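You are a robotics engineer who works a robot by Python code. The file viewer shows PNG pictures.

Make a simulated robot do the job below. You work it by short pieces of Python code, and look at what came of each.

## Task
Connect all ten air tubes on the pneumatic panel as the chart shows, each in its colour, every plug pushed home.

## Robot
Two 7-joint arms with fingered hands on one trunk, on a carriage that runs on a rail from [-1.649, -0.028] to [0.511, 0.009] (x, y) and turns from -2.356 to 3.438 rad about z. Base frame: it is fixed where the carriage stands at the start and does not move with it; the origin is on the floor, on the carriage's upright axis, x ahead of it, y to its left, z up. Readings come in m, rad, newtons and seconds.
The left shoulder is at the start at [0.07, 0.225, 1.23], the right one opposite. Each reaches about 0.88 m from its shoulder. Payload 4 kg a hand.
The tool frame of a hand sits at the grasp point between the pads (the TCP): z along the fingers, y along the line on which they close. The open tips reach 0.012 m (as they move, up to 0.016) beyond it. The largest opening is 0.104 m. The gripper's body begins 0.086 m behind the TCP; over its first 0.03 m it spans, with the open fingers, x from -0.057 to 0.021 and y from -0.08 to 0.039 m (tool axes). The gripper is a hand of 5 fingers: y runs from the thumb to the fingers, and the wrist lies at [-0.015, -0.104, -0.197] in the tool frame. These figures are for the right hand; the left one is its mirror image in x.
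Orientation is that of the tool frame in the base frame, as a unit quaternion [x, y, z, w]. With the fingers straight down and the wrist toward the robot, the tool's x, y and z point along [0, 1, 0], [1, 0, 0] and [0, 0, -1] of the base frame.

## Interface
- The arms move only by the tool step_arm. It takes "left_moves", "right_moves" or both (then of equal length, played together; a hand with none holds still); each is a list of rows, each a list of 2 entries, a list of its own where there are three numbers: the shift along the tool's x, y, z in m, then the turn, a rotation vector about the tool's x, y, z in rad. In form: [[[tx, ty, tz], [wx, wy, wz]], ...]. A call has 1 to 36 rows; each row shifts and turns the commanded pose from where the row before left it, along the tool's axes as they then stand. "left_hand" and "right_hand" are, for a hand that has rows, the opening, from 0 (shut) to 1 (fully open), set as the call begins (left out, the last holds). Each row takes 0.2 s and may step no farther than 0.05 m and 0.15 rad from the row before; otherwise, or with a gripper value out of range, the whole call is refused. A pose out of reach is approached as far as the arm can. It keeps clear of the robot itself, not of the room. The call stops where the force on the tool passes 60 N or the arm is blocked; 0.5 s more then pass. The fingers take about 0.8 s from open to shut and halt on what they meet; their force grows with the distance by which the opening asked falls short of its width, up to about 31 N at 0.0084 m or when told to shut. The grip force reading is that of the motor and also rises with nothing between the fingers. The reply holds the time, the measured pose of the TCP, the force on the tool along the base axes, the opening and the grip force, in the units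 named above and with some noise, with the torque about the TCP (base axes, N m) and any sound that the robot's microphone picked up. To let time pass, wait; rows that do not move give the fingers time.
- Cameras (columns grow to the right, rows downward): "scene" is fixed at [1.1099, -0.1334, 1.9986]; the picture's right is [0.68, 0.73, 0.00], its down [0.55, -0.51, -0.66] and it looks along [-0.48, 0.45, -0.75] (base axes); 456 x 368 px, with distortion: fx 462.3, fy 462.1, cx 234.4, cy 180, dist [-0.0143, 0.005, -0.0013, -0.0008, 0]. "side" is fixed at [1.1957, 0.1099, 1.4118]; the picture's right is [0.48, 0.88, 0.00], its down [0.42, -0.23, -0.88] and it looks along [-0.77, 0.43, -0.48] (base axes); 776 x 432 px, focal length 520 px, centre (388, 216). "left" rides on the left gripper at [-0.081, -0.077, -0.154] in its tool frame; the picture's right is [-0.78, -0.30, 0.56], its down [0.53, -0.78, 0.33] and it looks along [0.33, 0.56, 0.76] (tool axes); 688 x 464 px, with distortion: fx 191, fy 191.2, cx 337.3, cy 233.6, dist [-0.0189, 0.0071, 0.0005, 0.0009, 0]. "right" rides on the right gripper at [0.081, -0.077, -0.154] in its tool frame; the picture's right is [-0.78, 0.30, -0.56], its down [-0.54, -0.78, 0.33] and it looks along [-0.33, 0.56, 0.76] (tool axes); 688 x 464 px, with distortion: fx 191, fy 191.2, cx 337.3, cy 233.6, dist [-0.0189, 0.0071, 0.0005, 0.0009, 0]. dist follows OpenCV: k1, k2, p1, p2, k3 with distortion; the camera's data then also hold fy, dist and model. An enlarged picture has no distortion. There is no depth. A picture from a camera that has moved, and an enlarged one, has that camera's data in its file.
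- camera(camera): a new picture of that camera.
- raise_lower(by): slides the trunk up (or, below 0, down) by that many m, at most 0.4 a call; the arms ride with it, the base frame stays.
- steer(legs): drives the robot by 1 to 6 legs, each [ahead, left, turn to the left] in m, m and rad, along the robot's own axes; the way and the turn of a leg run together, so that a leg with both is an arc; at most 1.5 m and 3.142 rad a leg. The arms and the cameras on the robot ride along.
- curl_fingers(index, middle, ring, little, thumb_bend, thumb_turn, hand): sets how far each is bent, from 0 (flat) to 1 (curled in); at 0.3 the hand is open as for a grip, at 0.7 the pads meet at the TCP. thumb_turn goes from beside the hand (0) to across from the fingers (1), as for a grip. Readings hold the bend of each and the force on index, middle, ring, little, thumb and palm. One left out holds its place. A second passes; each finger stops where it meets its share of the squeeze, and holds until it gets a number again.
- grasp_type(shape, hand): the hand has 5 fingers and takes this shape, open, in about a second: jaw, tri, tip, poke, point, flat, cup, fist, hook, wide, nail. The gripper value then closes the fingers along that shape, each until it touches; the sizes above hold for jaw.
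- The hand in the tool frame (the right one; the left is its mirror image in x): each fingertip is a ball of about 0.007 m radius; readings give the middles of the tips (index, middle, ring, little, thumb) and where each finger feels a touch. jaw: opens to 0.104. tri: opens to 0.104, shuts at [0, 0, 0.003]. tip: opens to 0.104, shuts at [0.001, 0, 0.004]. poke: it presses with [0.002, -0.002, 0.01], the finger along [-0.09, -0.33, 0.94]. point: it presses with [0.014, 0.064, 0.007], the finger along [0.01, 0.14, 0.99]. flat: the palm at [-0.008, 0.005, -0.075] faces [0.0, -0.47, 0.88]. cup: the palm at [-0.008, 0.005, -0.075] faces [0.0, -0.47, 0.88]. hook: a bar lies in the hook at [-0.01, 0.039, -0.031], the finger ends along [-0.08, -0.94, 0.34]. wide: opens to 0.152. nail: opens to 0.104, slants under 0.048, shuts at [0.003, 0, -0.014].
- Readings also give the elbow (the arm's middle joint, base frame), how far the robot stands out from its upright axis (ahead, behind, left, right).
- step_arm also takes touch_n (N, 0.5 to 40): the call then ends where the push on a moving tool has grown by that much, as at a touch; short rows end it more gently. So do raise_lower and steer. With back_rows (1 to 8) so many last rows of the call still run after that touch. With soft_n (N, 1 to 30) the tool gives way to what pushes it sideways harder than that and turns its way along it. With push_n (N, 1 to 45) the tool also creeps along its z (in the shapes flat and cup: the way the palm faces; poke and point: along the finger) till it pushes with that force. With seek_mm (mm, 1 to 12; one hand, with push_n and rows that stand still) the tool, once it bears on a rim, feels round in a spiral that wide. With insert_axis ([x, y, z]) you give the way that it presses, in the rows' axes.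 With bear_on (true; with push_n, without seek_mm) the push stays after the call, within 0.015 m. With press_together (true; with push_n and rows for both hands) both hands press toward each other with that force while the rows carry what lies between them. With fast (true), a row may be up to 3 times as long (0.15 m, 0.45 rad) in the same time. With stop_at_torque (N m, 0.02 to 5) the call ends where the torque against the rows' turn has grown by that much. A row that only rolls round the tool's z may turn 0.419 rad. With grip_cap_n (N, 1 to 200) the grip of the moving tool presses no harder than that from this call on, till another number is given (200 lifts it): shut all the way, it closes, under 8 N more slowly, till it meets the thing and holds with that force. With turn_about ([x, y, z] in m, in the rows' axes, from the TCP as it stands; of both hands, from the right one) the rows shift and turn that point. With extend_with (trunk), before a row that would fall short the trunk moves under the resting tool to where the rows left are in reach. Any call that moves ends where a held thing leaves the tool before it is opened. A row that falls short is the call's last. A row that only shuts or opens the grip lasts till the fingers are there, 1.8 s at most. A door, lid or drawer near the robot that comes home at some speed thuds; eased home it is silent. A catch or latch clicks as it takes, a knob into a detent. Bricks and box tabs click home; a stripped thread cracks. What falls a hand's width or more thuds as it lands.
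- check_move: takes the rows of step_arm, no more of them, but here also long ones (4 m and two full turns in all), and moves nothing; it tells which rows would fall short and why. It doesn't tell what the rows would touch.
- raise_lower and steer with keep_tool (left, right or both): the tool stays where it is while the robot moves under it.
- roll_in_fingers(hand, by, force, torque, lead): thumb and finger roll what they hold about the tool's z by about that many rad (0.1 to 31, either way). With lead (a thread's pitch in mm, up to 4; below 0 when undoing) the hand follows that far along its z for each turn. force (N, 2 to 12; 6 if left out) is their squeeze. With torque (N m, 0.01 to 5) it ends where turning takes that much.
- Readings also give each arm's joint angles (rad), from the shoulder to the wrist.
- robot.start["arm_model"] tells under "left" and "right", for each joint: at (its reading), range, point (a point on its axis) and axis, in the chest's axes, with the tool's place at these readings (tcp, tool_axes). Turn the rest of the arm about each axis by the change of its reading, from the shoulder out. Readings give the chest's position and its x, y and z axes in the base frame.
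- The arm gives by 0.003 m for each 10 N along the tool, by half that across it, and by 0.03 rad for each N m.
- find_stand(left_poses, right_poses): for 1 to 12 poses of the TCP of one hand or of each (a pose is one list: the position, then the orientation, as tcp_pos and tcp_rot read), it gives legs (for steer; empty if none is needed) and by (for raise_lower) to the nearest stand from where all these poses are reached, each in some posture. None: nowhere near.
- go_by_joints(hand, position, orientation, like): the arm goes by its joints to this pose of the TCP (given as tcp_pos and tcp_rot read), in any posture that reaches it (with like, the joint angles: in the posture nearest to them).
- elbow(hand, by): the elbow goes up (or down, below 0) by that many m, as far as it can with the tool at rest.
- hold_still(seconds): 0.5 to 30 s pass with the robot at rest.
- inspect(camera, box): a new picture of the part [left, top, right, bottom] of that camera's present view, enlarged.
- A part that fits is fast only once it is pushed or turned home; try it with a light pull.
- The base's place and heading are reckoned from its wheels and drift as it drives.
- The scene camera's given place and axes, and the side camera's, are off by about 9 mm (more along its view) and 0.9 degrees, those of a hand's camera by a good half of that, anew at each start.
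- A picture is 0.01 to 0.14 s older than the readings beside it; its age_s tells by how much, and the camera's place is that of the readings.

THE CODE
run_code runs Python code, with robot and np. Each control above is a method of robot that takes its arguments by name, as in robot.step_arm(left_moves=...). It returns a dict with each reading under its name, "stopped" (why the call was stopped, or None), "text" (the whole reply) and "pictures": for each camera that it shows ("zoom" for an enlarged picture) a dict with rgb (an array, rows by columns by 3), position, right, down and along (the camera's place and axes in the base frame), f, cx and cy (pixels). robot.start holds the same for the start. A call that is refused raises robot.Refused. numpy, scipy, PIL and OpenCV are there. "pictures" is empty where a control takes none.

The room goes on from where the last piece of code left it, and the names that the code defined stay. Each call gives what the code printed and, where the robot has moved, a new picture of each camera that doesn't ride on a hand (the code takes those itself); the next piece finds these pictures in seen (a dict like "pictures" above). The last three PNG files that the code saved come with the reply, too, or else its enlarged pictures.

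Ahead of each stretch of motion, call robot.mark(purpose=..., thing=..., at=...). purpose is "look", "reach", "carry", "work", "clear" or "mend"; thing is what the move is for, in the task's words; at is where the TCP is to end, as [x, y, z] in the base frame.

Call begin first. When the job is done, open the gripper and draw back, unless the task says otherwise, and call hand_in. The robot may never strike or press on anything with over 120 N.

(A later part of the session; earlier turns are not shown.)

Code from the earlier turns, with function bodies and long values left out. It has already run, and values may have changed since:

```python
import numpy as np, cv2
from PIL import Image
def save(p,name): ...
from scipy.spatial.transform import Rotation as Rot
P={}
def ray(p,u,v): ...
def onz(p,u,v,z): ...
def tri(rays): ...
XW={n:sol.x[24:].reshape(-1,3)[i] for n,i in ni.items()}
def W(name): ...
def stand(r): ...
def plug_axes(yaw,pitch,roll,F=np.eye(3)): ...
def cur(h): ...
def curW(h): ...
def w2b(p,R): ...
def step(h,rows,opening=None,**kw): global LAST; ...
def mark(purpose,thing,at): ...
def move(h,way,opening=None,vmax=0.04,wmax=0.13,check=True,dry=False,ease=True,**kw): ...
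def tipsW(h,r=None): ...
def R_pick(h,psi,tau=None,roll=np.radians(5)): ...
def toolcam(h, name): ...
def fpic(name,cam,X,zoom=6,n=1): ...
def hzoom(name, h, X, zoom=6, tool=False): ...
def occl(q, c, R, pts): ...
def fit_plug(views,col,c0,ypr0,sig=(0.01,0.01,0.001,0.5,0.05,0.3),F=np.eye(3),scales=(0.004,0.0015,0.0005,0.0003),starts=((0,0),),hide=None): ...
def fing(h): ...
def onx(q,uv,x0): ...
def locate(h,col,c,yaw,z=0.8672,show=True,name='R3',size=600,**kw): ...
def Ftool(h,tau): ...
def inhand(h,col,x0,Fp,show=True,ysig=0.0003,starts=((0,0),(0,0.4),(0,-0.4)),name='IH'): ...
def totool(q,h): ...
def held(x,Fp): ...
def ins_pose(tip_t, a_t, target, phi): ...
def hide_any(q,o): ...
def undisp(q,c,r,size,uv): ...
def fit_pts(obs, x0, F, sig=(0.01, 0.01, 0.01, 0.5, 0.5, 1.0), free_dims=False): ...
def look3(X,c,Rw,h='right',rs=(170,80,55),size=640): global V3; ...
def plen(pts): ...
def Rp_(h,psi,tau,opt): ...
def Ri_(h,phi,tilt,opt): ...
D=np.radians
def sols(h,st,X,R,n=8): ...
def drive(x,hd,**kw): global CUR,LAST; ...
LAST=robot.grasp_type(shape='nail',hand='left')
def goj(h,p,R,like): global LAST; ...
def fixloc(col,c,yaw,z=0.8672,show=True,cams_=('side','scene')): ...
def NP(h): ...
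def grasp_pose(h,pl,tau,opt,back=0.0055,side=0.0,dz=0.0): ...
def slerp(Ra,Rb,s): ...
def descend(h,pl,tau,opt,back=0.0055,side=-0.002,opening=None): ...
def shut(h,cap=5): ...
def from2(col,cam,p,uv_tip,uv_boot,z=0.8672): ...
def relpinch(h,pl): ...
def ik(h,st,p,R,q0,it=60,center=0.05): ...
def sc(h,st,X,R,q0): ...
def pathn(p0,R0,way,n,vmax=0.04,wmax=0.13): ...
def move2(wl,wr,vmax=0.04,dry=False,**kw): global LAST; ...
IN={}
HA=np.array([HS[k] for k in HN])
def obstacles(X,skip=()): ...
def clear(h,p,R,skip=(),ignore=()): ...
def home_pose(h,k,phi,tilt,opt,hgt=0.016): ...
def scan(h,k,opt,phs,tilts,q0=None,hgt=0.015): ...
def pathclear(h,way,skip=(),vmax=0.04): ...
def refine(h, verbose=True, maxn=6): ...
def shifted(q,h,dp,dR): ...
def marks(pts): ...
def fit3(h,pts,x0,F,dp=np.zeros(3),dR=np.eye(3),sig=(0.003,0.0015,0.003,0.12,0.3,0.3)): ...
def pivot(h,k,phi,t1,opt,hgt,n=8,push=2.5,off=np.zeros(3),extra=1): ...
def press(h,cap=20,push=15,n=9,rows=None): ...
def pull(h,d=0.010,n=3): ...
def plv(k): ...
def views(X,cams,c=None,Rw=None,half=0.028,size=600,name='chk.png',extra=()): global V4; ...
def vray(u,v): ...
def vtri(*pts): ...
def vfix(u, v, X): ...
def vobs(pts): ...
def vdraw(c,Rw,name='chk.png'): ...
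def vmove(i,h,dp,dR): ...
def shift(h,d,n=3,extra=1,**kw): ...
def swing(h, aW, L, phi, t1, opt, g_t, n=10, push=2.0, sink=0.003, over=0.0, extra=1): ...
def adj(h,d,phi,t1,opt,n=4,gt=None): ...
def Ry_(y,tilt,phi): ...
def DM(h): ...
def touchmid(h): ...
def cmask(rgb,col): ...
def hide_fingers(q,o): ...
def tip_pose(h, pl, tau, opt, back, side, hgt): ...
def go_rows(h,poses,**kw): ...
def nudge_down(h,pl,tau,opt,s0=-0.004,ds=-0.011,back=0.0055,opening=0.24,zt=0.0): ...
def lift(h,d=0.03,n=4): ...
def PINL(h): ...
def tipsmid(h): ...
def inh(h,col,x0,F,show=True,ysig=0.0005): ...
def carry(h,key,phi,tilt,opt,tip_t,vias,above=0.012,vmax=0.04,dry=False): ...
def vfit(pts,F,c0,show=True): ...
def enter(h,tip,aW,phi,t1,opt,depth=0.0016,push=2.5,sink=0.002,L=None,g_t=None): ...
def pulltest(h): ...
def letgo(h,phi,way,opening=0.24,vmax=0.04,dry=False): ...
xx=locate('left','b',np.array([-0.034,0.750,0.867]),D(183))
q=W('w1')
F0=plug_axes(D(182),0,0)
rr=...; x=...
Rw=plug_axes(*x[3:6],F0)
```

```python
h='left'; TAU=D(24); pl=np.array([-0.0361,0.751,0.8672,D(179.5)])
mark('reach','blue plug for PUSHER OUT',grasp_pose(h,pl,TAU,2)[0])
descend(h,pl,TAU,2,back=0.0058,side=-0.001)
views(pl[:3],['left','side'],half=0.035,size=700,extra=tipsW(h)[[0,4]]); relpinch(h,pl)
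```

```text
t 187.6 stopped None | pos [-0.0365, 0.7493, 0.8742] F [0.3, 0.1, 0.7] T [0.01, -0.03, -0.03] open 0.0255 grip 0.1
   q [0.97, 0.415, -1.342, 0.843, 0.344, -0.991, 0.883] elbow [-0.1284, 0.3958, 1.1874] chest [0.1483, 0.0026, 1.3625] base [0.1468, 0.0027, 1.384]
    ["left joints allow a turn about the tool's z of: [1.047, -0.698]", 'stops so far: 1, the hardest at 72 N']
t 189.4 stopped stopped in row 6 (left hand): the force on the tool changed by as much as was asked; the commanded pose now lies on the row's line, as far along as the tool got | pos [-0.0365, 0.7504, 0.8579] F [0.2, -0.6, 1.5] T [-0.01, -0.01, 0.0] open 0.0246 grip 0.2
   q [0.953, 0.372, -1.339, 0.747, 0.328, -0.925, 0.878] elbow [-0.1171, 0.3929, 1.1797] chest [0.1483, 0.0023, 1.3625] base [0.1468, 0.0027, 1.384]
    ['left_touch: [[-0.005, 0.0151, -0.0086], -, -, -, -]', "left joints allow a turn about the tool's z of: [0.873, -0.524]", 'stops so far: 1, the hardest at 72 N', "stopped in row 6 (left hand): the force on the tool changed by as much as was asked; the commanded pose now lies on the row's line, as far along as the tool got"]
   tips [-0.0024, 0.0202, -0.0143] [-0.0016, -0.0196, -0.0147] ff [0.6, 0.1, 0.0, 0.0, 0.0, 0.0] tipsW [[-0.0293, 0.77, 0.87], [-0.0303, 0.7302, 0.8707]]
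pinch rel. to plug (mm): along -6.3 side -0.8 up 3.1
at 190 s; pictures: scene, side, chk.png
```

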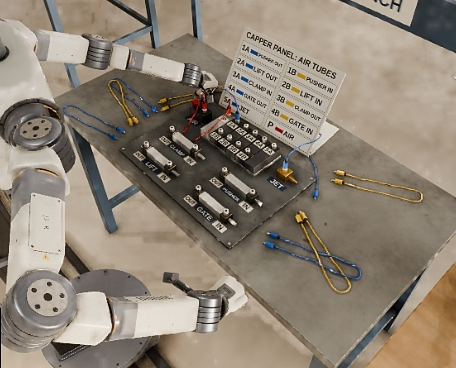

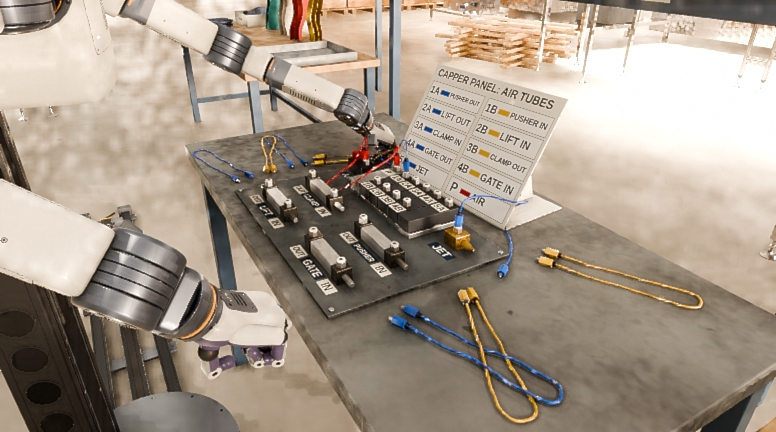

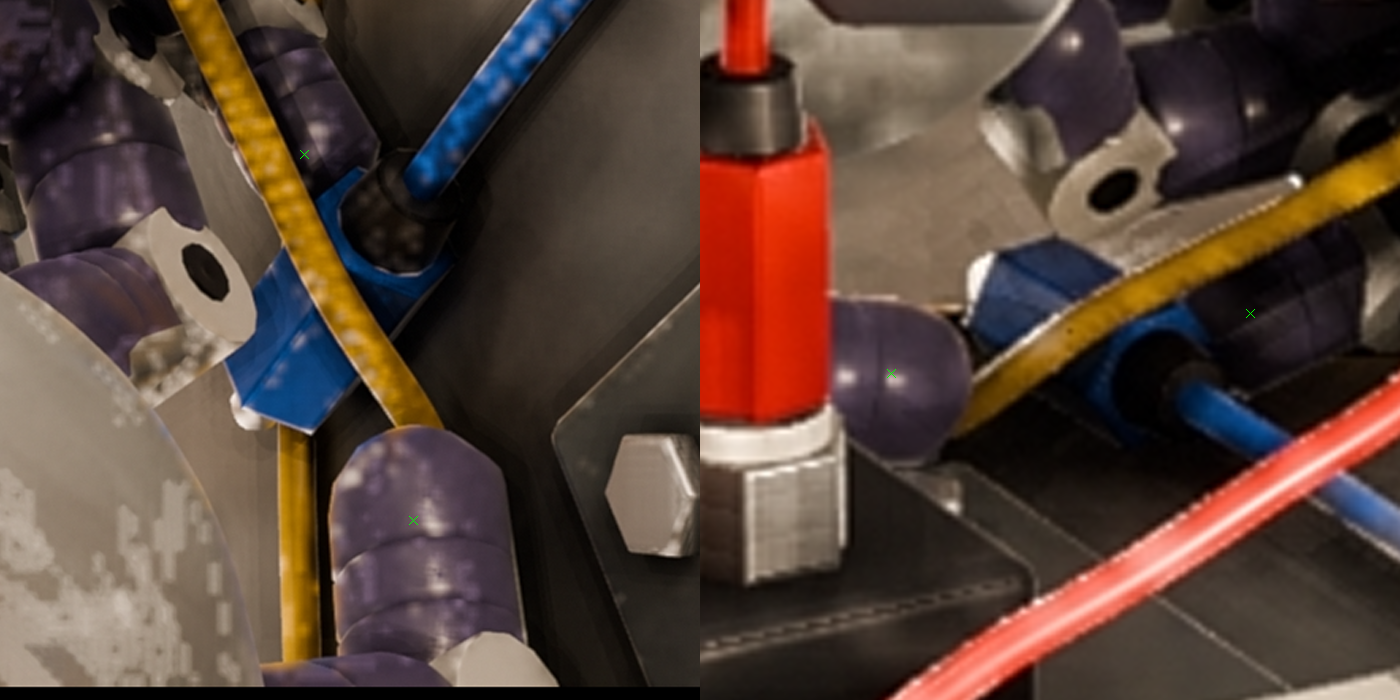

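```python
p0,R0=curW(h)
Rs=Rp_(h,D(180),D(8),2); ps_=np.array([-0.036,0.672,0.86+0.045])-Rs@NP(h)
mark('mend','yellow tube lying over the blue plug',ps_)
way=[(p0+[-0.002,0,0.03],R0),(p0+[-0.003,-0.012,0.058],slerp(R0,Rs,0.4)),(ps_+[0,0.02,0.018],slerp(R0,Rs,0.85)),(ps_,Rs)]
print(pathclear(h,way,vmax=0.025)); move(h,way,vmax=0.025)
hzoom('w1','left',np.array([-0.04,0.70,0.87]),zoom=2.2); Image.fromarray(P['w1']['rgb']).resize((1376,928),Image.BICUBIC).save('a.png')
fpic('w3','side',np.array([-0.05,0.68,0.88]),zoom=6); save(P['w3'],'b.png')
```

```text
(0.0109, 'i_tip', 'table', 0)
t 191.8 stopped None | pos [-0.0393, 0.6729, 0.8871] F [-0.1, -0.1, -0.2] T [0.03, 0.02, 0.02] open 0.0257 grip 0.0
   q [0.81, 0.731, -1.23, 1.374, 0.4, -0.991, 1.049] elbow [-0.2325, 0.3496, 1.1878] chest [0.1485, 0.0027, 1.3632] base [0.1468, 0.0027, 1.384]
    ["left joints allow a turn about the tool's z of: [1.745, -1.745]", 'stops so far: 1, the hardest at 72 N']
at 192 s; pictures: scene, side, a.png, b.png
```

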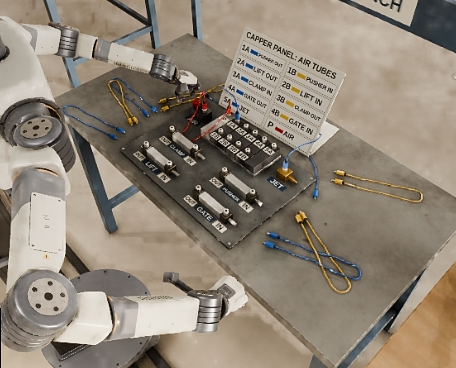

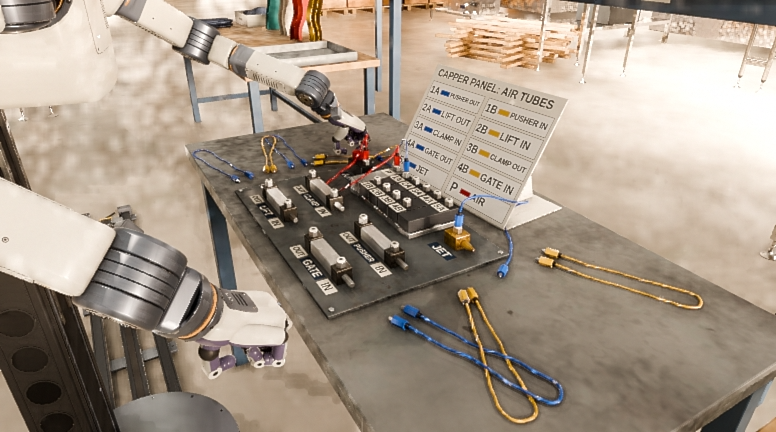

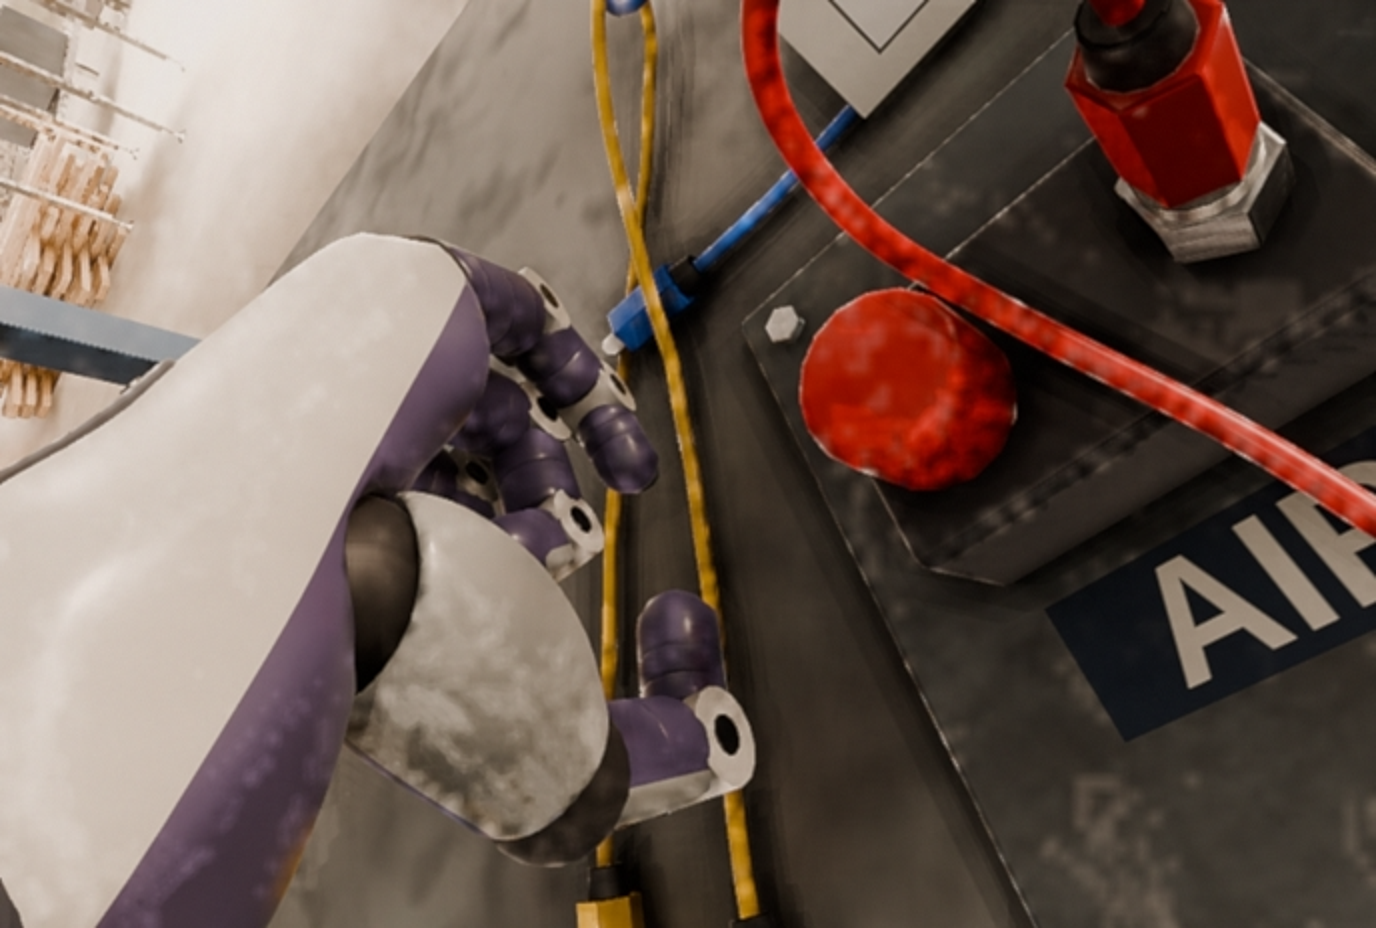

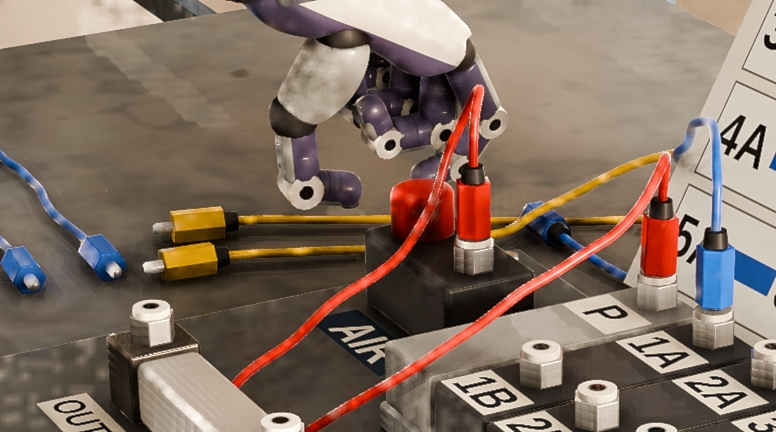

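```python
q=W('w1')
for uv,z in (((748,915),0.866),((733,800),0.864),((708,580),0.864),((690,470),0.866),((668,350),0.872),((603,860),0.866),((610,600),0.862)): print(uv,onz(q,uv[0]/2,uv[1]/2,z).round(3))
T0=np.array([-0.031,0.672,0.86])
def sw(p,z): return (np.r_[p[:2],0.86+z]-Rs@NP(h),Rs)
print(clear(h,*sw(T0,0.008)))
X=(HA[:,:3]*[-1,1,1])@Rs.T+sw(T0,0.008)[0]; print(X[[0,1,3,6,8,12]].round(3))
```

```text
(748, 915) [-0.07   0.605  0.866]
(733, 800) [-0.066  0.626  0.864]
(708, 580) [-0.052  0.675  0.864]
(690, 470) [-0.044  0.703  0.866]
(668, 350) [-0.033  0.734  0.872]
(603, 860) [-0.109  0.627  0.866]
(610, 600) [-0.087  0.687  0.862]
(-0.0, 'i_tip', 'table')
[[-0.029  0.681  0.867]
 [-0.028  0.695  0.872]
 [-0.024  0.709  0.893]
 [-0.03   0.656  0.868]
 [-0.03   0.632  0.875]
 [-0.039  0.674  0.887]]
at 192 s; pictures: none, as the robot has not moved
```

```python
T0=np.array([-0.030,0.663,0.86])
mark('mend','yellow tube lying over the blue plug',sw(T0+[-0.09,0.04,0],0.009)[0])
go_rows(h,[sw(T0,0.03),sw(T0,0.02),sw(T0,0.013),sw(T0,0.008),sw(T0,0.004)],touch_n=3); fing(h)
p0,R0=curW(h); w=np.array([0.4,0.8,1,1,1,1,0.7,0.4]); w/=w.sum()
step(h,[[[float(v) for v in R0.T@(np.array([-0.09,0.04,0])*s+[0,0,0.0005*(i==0)])],[0,0,0]] for i,s in enumerate(w)]+[[[float(v) for v in R0.T@np.array(d)],[0,0,0]] for d in ([0.004,0,0.008],[0.008,0,0.02],[0.012,0.005,0.02])])
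hzoom('w1','left',np.array([-0.06,0.74,0.87]),zoom=2.0); Image.fromarray(P['w1']['rgb']).resize((1376,928),Image.BICUBIC).save('a.png')
fpic('w3','side',np.array([-0.07,0.68,0.88]),zoom=6); save(P['w3'],'b.png')
```

```text
t 194.6 stopped stopped in row 5 (left hand): the force on the tool changed by as much as was asked; the commanded pose now lies on the row's line, as far along as the tool got | pos [-0.0317, 0.6654, 0.8553] F [0.0, 0.3, 2.3] T [0.04, -0.01, 0.04] open 0.0241 grip 0.1
   q [0.764, 0.682, -1.23, 1.306, 0.349, -0.941, 1.08] elbow [-0.2208, 0.3421, 1.1697] chest [0.1485, 0.0022, 1.3632] base [0.1468, 0.0027, 1.384]
    ['left_touch: [[-0.006, 0.0155, -0.0065], -, -, -, -]', "left joints allow a turn about the tool's z of: [0.698, -1.571]", 'stops so far: 1, the hardest at 72 N', "stopped in row 5 (left hand): the force on the tool changed by as much as was asked; the commanded pose now lies on the row's line, as far along as the tool got"]
   tips [-0.0013, 0.0188, -0.0141] [-0.0016, -0.0196, -0.0147] ff [2.7, 0.0, 0.0, 0.0, 0.1, 0.1] tipsW [[-0.0294, 0.6838, 0.869], [-0.029, 0.6454, 0.8697]]
t 197.3 stopped None | pos [-0.0984, 0.7099, 0.9002] F [-0.3, -0.5, -0.5] T [0.0, 0.01, 0.0] open 0.0255 grip 0.1
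   q [0.857, 0.778, -1.208, 1.232, 0.543, -0.862, 0.876] elbow [-0.246, 0.3473, 1.2054] chest [0.1489, 0.0022, 1.3656] base [0.1468, 0.0027, 1.384]
    ["left joints allow a turn about the tool's z of: [1.396, -1.571]", 'stops so far: 1, the hardest at 72 N']
at 197 s; pictures: scene, side, a.png, b.png
```

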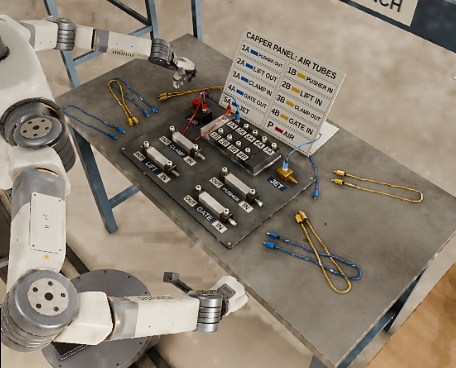

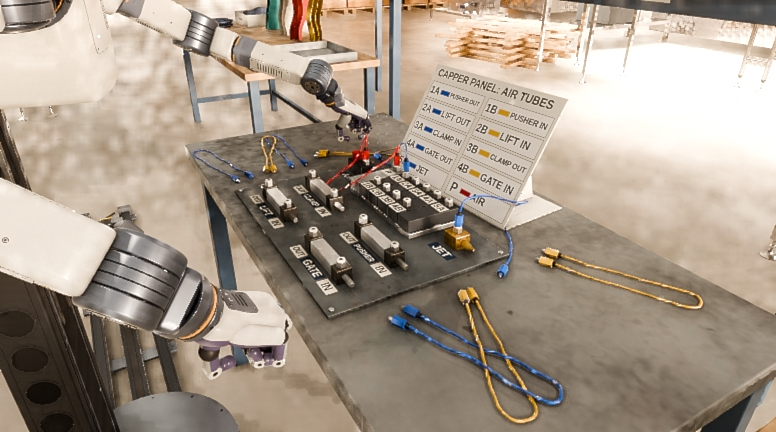

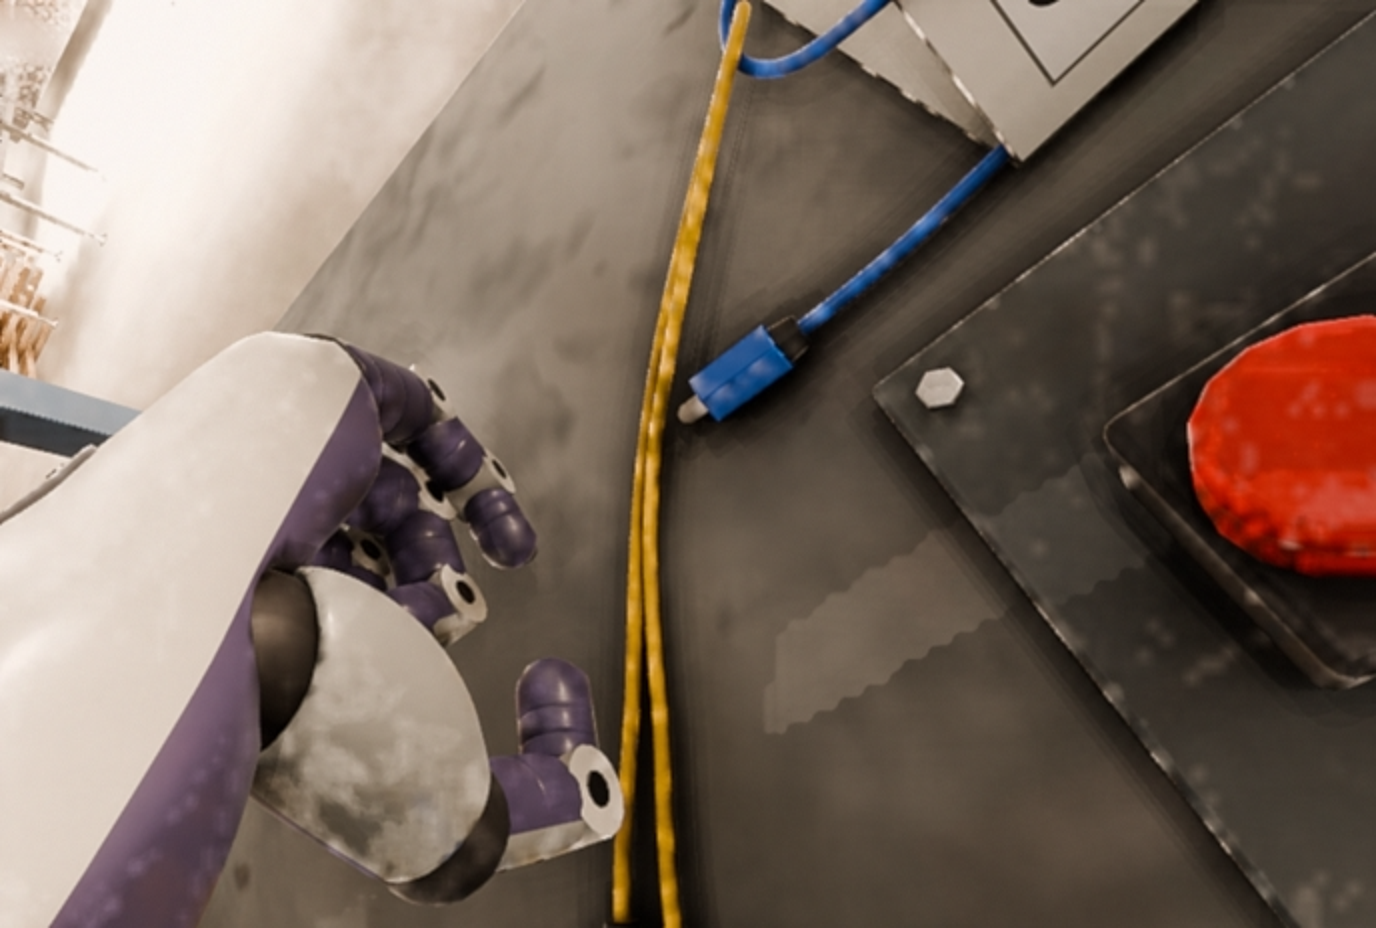

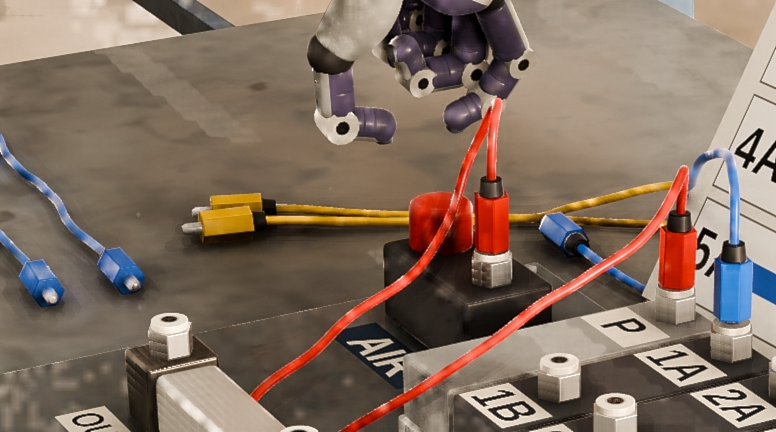

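```python
xx=locate('left','b',np.array([-0.038,0.750,0.867]),D(183))
def tubetri(qa,ptsa,qb,ptsb):
    # 3-D points of a tube marked as polylines in two views
    B=np.array(ptsb,float); s=np.linspace(0,len(B)-1,200); Bd=np.stack([np.interp(s,np.arange(len(B)),B[:,k]) for k in (0,1)],1); out=[]
    for uv in ptsa:
        r=[tri([ray(qa,*uv),ray(qb,*w)]) for w in Bd]; out.append(min(r,key=lambda t:t[1][0]))
    return np.array([np.r_[o[0],o[1][0]] for o in out])
print(tubetri(W('w1'),[(743/2,8/2),(728/2,65/2),(712/2,130/2),(695/2,210/2),(680/2,290/2),(665/2,380/2)],W('w3'),[(510,219),(545,213),(580,205),(620,195),(650,188),(675,186),(690,186)]).round(3))
p,R=grasp_pose(h,xx,D(24),2,back=0.0055,side=-0.001); X=(HA[:,:3]*[-1,1,1])@R.T+p; print(X[[0,1,2,3,6,8,12,13,14]].round(3))
```

```text
plug [-0.0349  0.7575  0.8672  3.0882 -0.0003 -0.0382] yaw 176.9 err 9e-05
[[ 0.02   0.797  0.911  0.008]
 [ 0.01   0.801  0.904  0.004]
 [-0.002  0.804  0.895  0.   ]
 [-0.018  0.791  0.891  0.   ]
 [-0.034  0.78   0.883  0.   ]
 [-0.053  0.767  0.874  0.   ]]
[[-0.027  0.765  0.866]
 [-0.024  0.778  0.87 ]
 [-0.019  0.785  0.88 ]
 [-0.014  0.792  0.889]
 [-0.03   0.74   0.867]
 [-0.029  0.716  0.874]
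 [-0.032  0.758  0.887]
 [-0.032  0.773  0.888]
 [-0.033  0.789  0.889]]
at 197 s; pictures: chk.png
```

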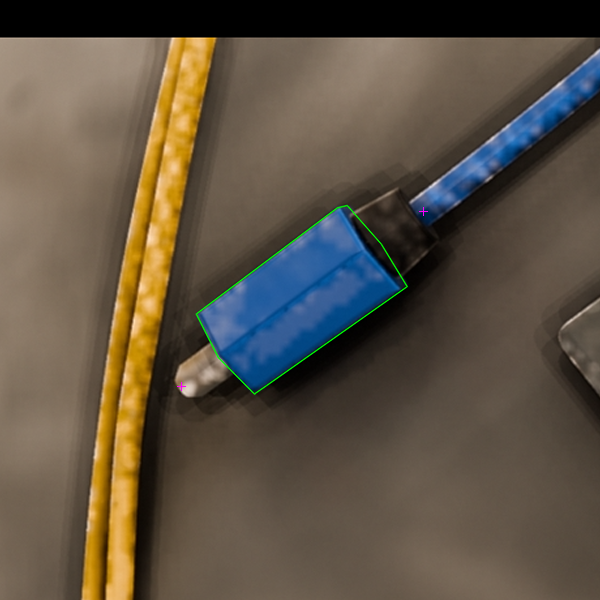

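```python
pl=xx[:4].copy(); TAU=D(24)
pg,Rg=grasp_pose(h,pl,TAU,2,back=0.0055,side=-0.0015); aa=np.array([np.cos(pl[3]),np.sin(pl[3]),0])
mark('reach','blue plug for PUSHER OUT',pg)
way=[(pg-aa*0.012+[0,-0.006,0.058],Rg),(pg-aa*0.018+[0,-0.003,0.024],Rg),(pg-aa*0.010+[0,-0.001,0.014],Rg),(pg+[0,0,0.012],Rg)]
print(pathclear(h,way,vmax=0.02)); move(h,way,vmax=0.02,opening=0.22)
go_rows(h,[(pg+[0,0,z],Rg) for z in (0.008,0.004,0.001,-0.002,-0.005)],touch_n=4); fing(h)
views(pl[:3],['left','side'],half=0.035,size=700,extra=tipsW(h)[[0,4]]); relpinch(h,pl)
```

```text
(0.009, 't_ip', 'panel', 8)
t 199.7 stopped None | pos [-0.0355, 0.7569, 0.8662] F [1.0, 0.1, -0.6] T [-0.01, 0.02, -0.02] open 0.0223 grip 0.1
   q [0.967, 0.387, -1.339, 0.77, 0.347, -0.913, 0.833] elbow [-0.118, 0.3929, 1.1856] chest [0.1473, 0.0026, 1.3646] base [0.1468, 0.0026, 1.384]
    ["left joints allow a turn about the tool's z of: [0.873, -0.698]", 'stops so far: 1, the hardest at 72 N']
t 201.3 stopped stopped in row 5 (left hand): the force on the tool changed by as much as was asked; the commanded pose now lies on the row's line, as far along as the tool got | pos [-0.0354, 0.7583, 0.8562] F [0.7, -0.8, 2.3] T [0.03, -0.03, 0.02] open 0.0229 grip 0.1
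   q [0.955, 0.365, -1.335, 0.719, 0.337, -0.871, 0.827] elbow [-0.1098, 0.3962, 1.182] chest [0.1486, 0.0016, 1.3648] base [0.1468, 0.0027, 1.384]
    ['left_touch: [[-0.0061, 0.0147, -0.0065], -, -, -, -]', "left joints allow a turn about the tool's z of: [0.698, -0.524]", 'stops so far: 1, the hardest at 72 N', "stopped in row 5 (left hand): the force on the tool changed by as much as was asked; the commanded pose now lies on the row's line, as far along as the tool got"]
   tips [-0.0028, 0.0193, -0.014] [-0.002, -0.019, -0.0143] ff [2.2, 0.0, 0.1, 0.0, 0.0, 0.1] tipsW [[-0.027, 0.7766, 0.8679], [-0.0299, 0.7384, 0.8684]]
pinch rel. to plug (mm): along -6.4 side 0.4 up 1.0
at 201 s; pictures: scene, side, chk.png
```

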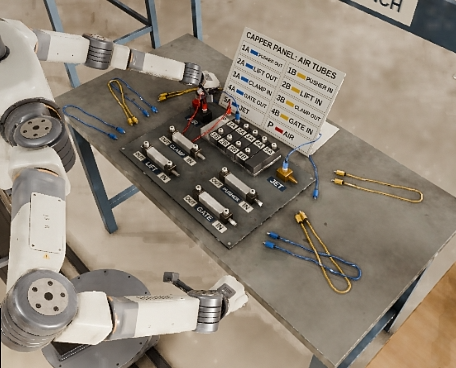

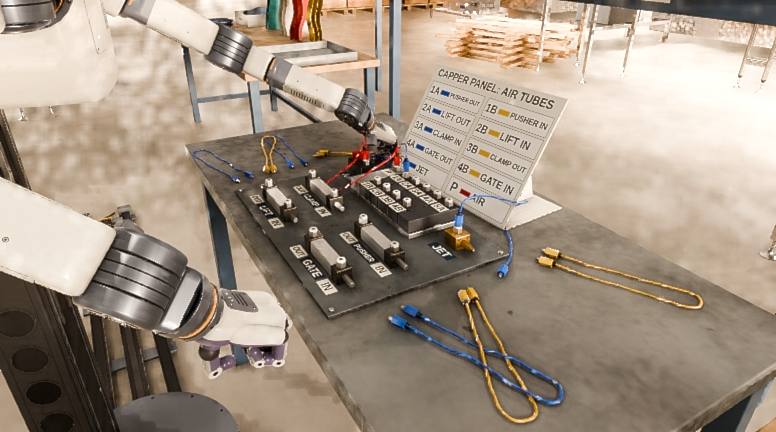

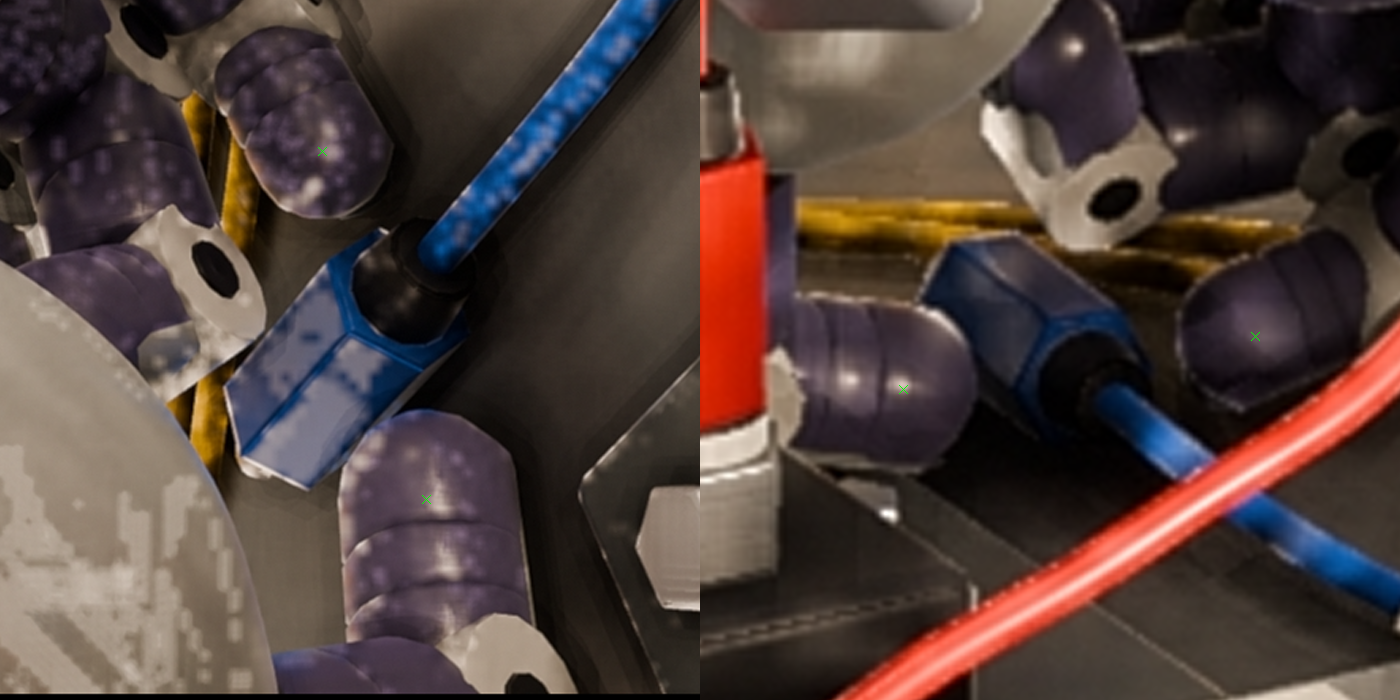

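```python
shut(h,cap=6)
FL=Rp_(h,0,TAU,2).T; KEY='PUSHER_OUT'; PHI=D(25); TILT=D(62)
mark('carry','blue plug to PUSHER OUT',XW[KEY]+[0,0,0.03])
lift(h,0.028)
IN['left']=inh(h,'b',np.r_[touchmid(h)+FL[:,0]*0.006,0,0,0],FL)
p0,R0=curW(h); R1=Ri_(h,PHI,TILT,2); Ry=Rot.from_rotvec([0,0,D(35)]).as_matrix()@R0
way=[(np.array([-0.05,0.70,0.98]),slerp(R0,Ry,0.3)),(np.array([-0.03,0.58,1.09]),slerp(R0,Ry,0.8)),(np.array([0.07,0.47,1.16]),slerp(Ry,R1,0.15))]
print(pathclear(h,way)); 
if LAST['left_touch'][0] is not None and LAST['left_opening']>0.004: move(h,way,vmax=0.035); fing(h)
fpic('w3','side',np.array([0.08,0.62,1.0]),zoom=2.6); save(P['w3'],'b.png'); fpic('w4','scene',np.array([0.08,0.62,0.98]),zoom=2.6); Image.fromarray(P['w4']['rgb']).resize((912,736),Image.BICUBIC).save('a.png')
```

```text
t 203.1 stopped None | pos [-0.0366, 0.758, 0.8575] F [0.4, 0.0, 2.0] T [0.01, -0.06, 0.0] open 0.0105 grip 6.0
   q [0.955, 0.367, -1.333, 0.721, 0.337, -0.873, 0.827] elbow [-0.1122, 0.3941, 1.1804] chest [0.1486, 0.0013, 1.3648] base [0.1468, 0.0027, 1.384]
    ['left_touch: [[-0.0038, 0.0069, -0.0123], -, -, -, [-0.0044, -0.009, -0.0132]]', "left joints allow a turn about the tool's z of: [0.698, -0.524]", 'stops so far: 1, the hardest at 72 N']
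   tips [-0.0037, 0.0101, -0.0139] [-0.0017, -0.0141, -0.0159] ff [6.8, 0.1, 0.0, 0.0, 5.9, 0.0] tipsW [[-0.028, 0.767, 0.8687], [-0.0304, 0.7429, 0.8713]]
t 204.3 stopped None | pos [-0.0354, 0.7597, 0.8825] F [0.2, -0.8, -0.3] T [-0.01, -0.01, 0.02] open 0.0098 grip 2.6
   q [0.974, 0.422, -1.316, 0.84, 0.349, -0.951, 0.81] elbow [-0.1325, 0.399, 1.1896] chest [0.1484, 0.0018, 1.3648] base [0.1468, 0.0027, 1.384]
    ['left_touch: [[-0.0044, 0.0058, -0.0118], -, -, -, [-0.0034, -0.008, -0.0115]]', "left joints allow a turn about the tool's z of: [0.873, -0.698]", 'stops so far: 1, the hardest at 72 N']
   tips [-0.0029, 0.0111, -0.0129] [-0.0017, -0.0141, -0.0159] ff [2.5, 0.0, 0.0, 0.1, 2.5, 0.1] tipsW [[-0.0279, 0.7698, 0.8932], [-0.0293, 0.7446, 0.8963]]
in hand [ 0.0056 -0.0017 -0.0066] [ 5.6 -7.4 -9.4] 0.00027
tip_t [ 0.0258 -0.0037 -0.0006] a_t [ 0.954  -0.0967  0.2839] pitch 16.6
(0.0362, 'i_mcp', 'chart', 0)
t 208.1 stopped None | pos [0.073, 0.4699, 1.1638] F [-0.1, 0.0, -0.1] T [-0.02, -0.03, -0.02] open 0.0084 grip 3.0
   q [1.731, 0.565, -1.751, 2.152, 1.257, -1.967, 2.178] elbow [-0.1666, 0.4317, 1.4098] chest [0.1485, 0.0019, 1.365] base [0.1468, 0.0026, 1.384]
    ['left_touch: [[-0.002, 0.0048, -0.0102], -, -, -, [-0.0037, -0.0081, -0.0094]]', "left joints allow a turn about the tool's z of: [4.887, -1.396]", 'stops so far: 1, the hardest at 72 N']
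   tips [-0.0029, 0.0111, -0.0129] [-0.0034, -0.0143, -0.0151] ff [2.8, 0.1, 0.0, 0.0, 3.2, 0.1] tipsW [[0.0711, 0.482, 1.1757], [0.085, 0.4607, 1.1781]]
at 208 s; pictures: scene, side, chk.png, b.png, a.png
```

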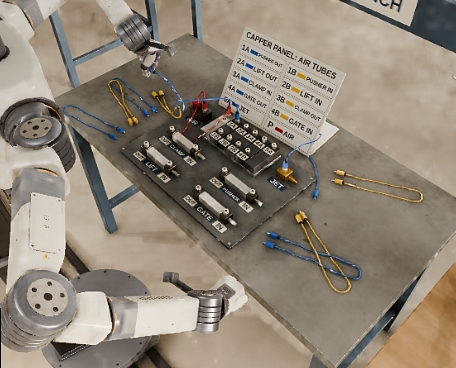

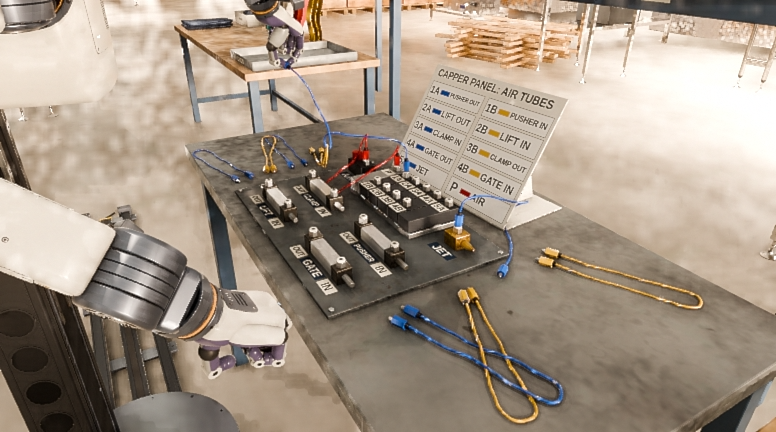

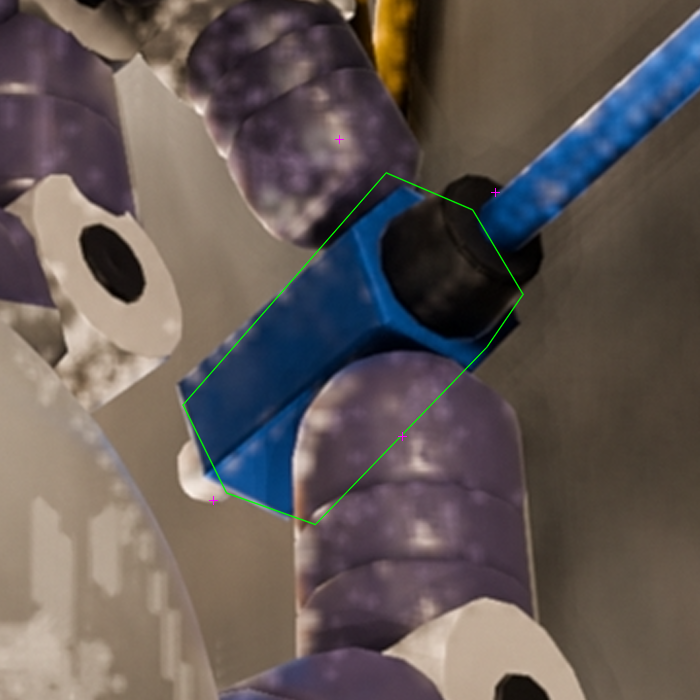

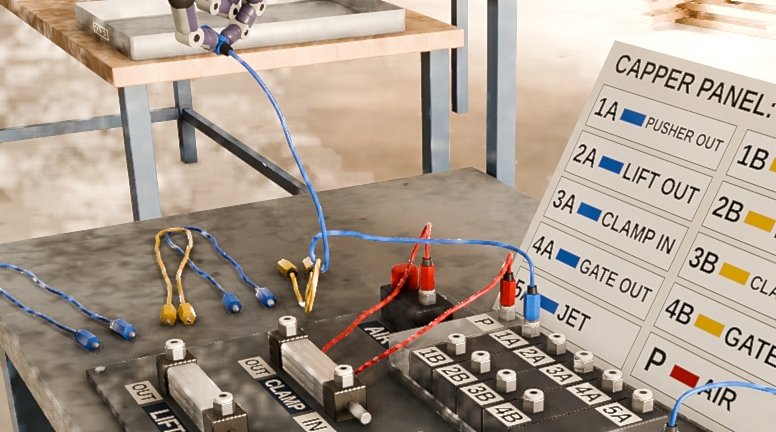

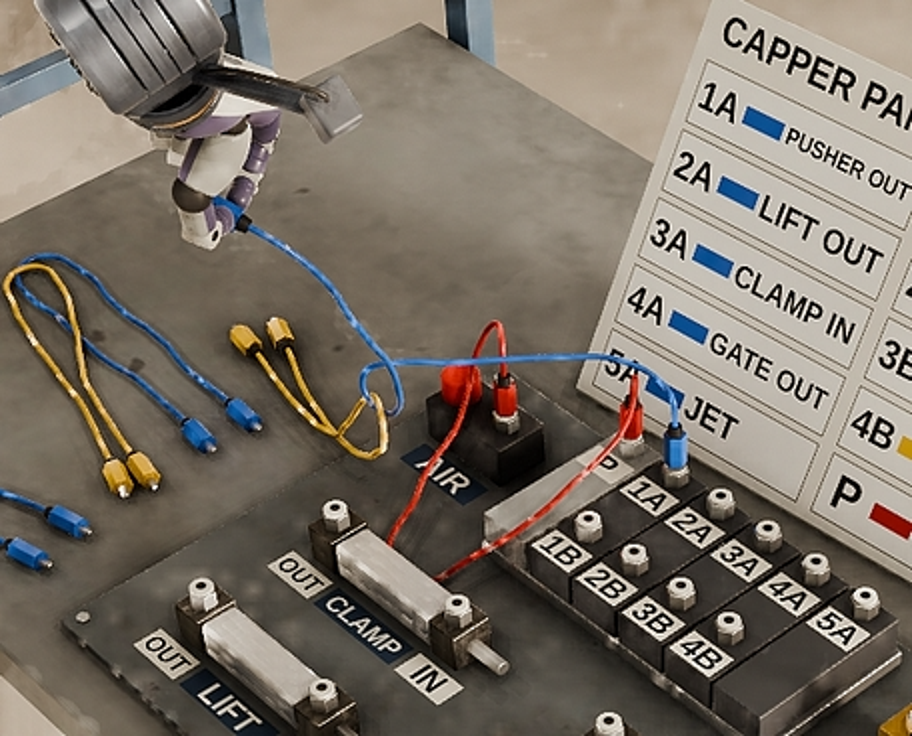

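```python
a_t=np.array([np.cos(D(10)),0,np.sin(D(10))]); tip_t=touchmid(h)+a_t*0.027
carry(h,KEY,PHI,TILT,2,tip_t,[(0.19,0.455,1.11,0.4),(0.30,0.485,1.03,0.8)],above=0.014,vmax=0.035)
views(XW[KEY]+[0,0,0.022],['left','side','scene'],half=0.033,size=640)
```

```text
path clear (0.0251, 'r_dip', 'pPUSHER_OUT', 13)
t 212.0 stopped None | pos [0.3577, 0.5264, 0.9431] F [0.0, -0.4, -0.4] T [0.0, -0.01, -0.01] open 0.008 grip 3.7
   q [0.684, 0.213, -1.538, 1.477, -0.538, -1.063, 2.869] elbow [-0.0704, 0.3335, 1.1054] chest [0.1486, 0.0019, 1.365] base [0.1468, 0.0026, 1.384]
    ['left_touch: [[-0.0024, 0.0045, -0.0096], -, -, -, [-0.0016, -0.0081, -0.0093]]', "left joints allow a turn about the tool's z of: [4.014, -1.92]", 'stops so far: 1, the hardest at 72 N']
   tips [-0.0037, 0.0094, -0.013] [-0.0034, -0.0143, -0.0151] ff [3.0, 0.0, 0.0, 0.0, 3.3, 0.0] tipsW [[0.3441, 0.5307, 0.9525], [0.3523, 0.5084, 0.9532]]
at 212 s; pictures: scene, side, chk.png
```

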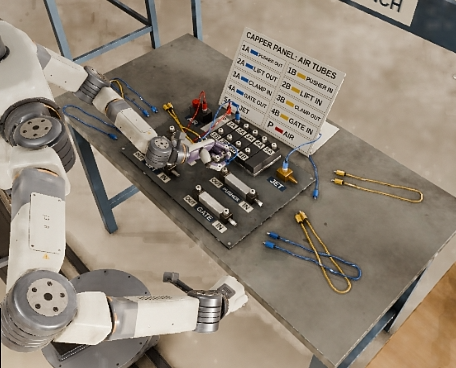

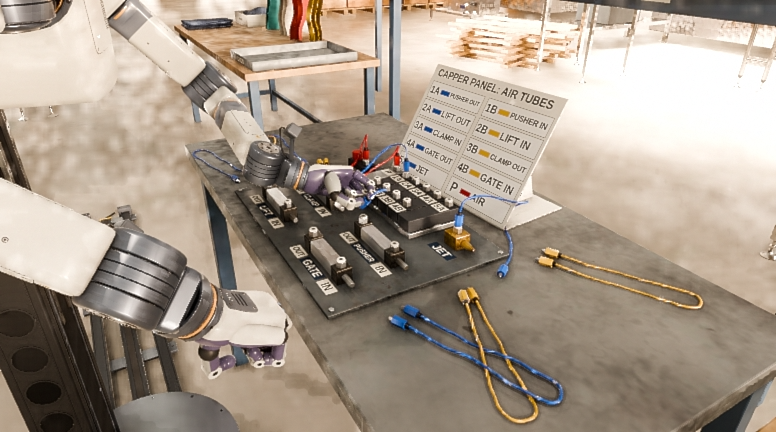

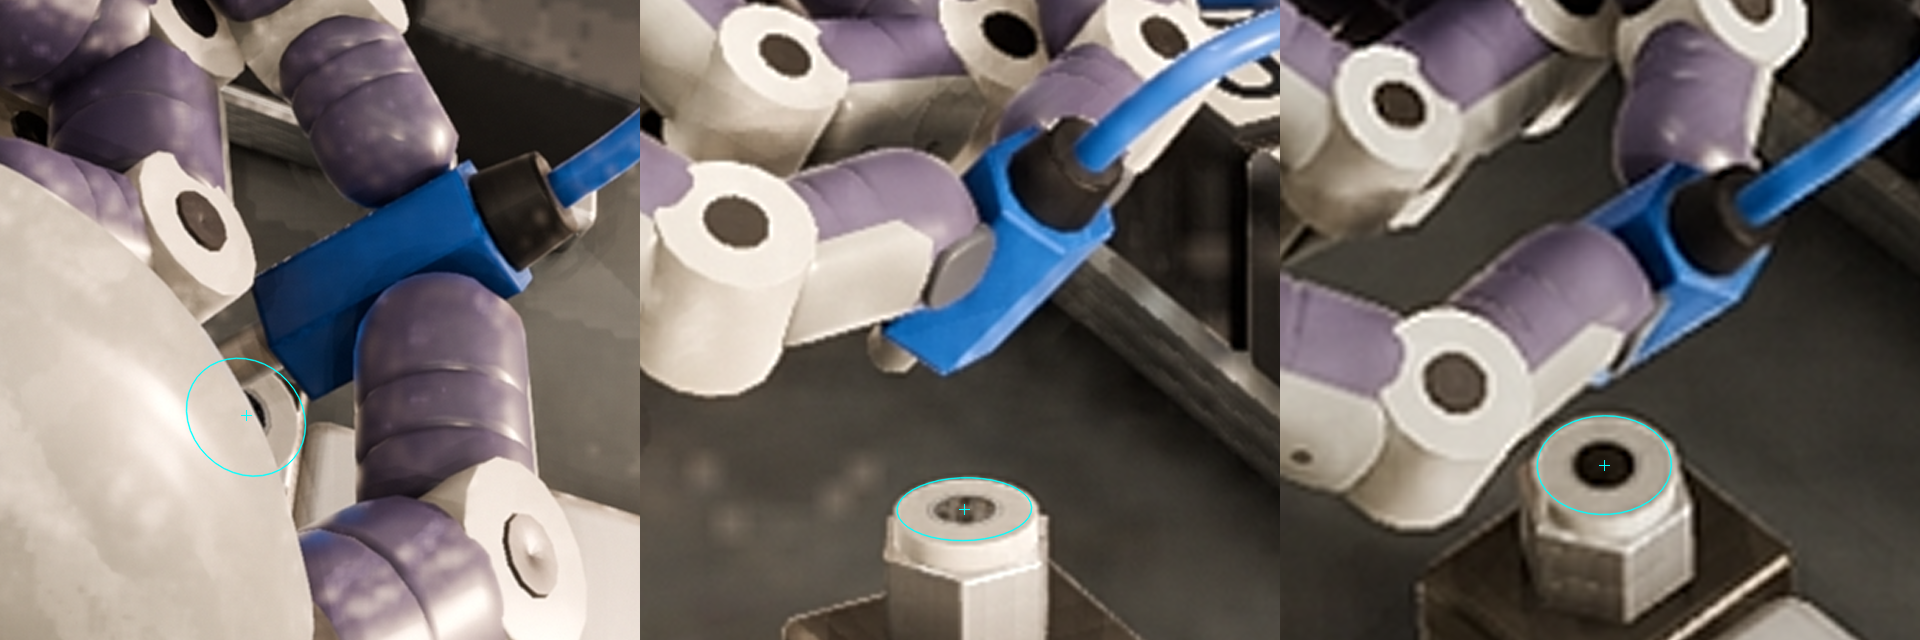

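```python
vfix(243,414,XW[KEY]); vfix(965,510,XW[KEY]); vfix(1604,465,XW[KEY]); p,R=curW(h)
F0=R@Rp_(h,0,D(-12),2).T
cW,Rw,tip=vfit([('boot',556,190),('rear',470,161),('rear',478,247),('rear',520,290),('front',255,280),('front',270,347),('front',308,398),('boot',1088,155),('rear',1037,125),('rear',1003,216),('rear',1066,257),('rear',1113,230),('front',886,330),('front',946,374),('front',992,350),('boot',1752,212),('rear',1678,163),('rear',1770,252),('rear',1735,298)],F0,p+R@touchmid(h)+F0[:,0]*0.006)
g=p+R@touchmid(h); print('pinch-tip',(g-tip).round(4),'pinch off axis',((g-tip)-Rw[:,0]*((g-tip)@Rw[:,0])).round(4),'a_t',R.T@Rw[:,0],'corner in tool',R.T@Rw[:,1])
tip_t=R.T@(tip-p)
for ph in (15,25,35):
    for t in (70,76,82):
        Rr=Ri_(h,D(ph),D(t),2); pe=XW[KEY]-Rr@tip_t; q_,e,m,pts=ik(h,stand(LAST),*w2b(pe,Rr),LAST[h+'_joint angles'],it=40)
        print(ph,t,clear(h,pe,Rr,skip=(KEY,)),round(e,3),round(m,2),pts[3].round(2),pts[5].round(2))
```

```text
res [[1.1, -0.3], [0.0, -0.7], [0.6, -1.1], [0.3, 0.4], [-0.9, -0.9], [-0.3, -0.3], [0.2, 0.1], [0.2, -0.3], [-0.5, -0.1], [-0.4, 0.3], [-0.1, 0.4], [0.1, 0.4], [-0.7, 0.8], [-0.1, 0.4], [0.2, 0.1], [0.0, -0.8], [-0.6, -0.4], [-0.2, -0.0], [0.2, 0.6]]
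tip-port [-8.4 -4.9 15.5] a [-0.59  -0.292 -0.752] lean 41.2
pinch-tip [0.0159 0.0061 0.0197] pinch off axis [ 0.0006 -0.0015  0.0002] a_t [ 0.9734 -0.0159 -0.2286] corner in tool [-0.0182 -0.9998 -0.0078]
15 70 (0.0128, 'r_dip', 'PUSHER') 0.0 0.47 [-0.06  0.2   1.04] [0.21 0.38 0.98]
15 76 (-0.0009, 'wrist', 'pLIFT_IN') 0.0 0.31 [-0.03  0.16  1.03] [0.2  0.38 0.97]
15 82 (-0.0162, 'wrist', 'pLIFT_IN') 0.0 0.17 [0.03 0.12 1.04] [0.2  0.37 0.95]
25 70 (0.0122, 'r_dip', 'PUSHER') 0.0 0.27 [-0.04  0.21  1.04] [0.24 0.36 0.98]
25 76 (0.01, 'r_dip', 'PUSHER') 0.0 0.04 [-0.04  0.19  1.03] [0.23 0.35 0.97]
25 82 (0.0043, 'wrist', 'pLIFT_IN') 0.082 0.0 [0.03 0.08 1.04] [0.2  0.33 0.93]
35 70 (0.0115, 'r_dip', 'PUSHER') 0.0 0.16 [-0.02  0.21  1.04] [0.27 0.34 0.98]
35 76 (0.0092, 'r_dip', 'PUSHER') 0.0 0.0 [-0.01  0.17  1.03] [0.26 0.34 0.97]
35 82 (0.0069, 'r_dip', 'PUSHER') 0.085 0.0 [0.05 0.07 1.05] [0.23 0.32 0.94]
at 212 s; pictures: chk.png
```

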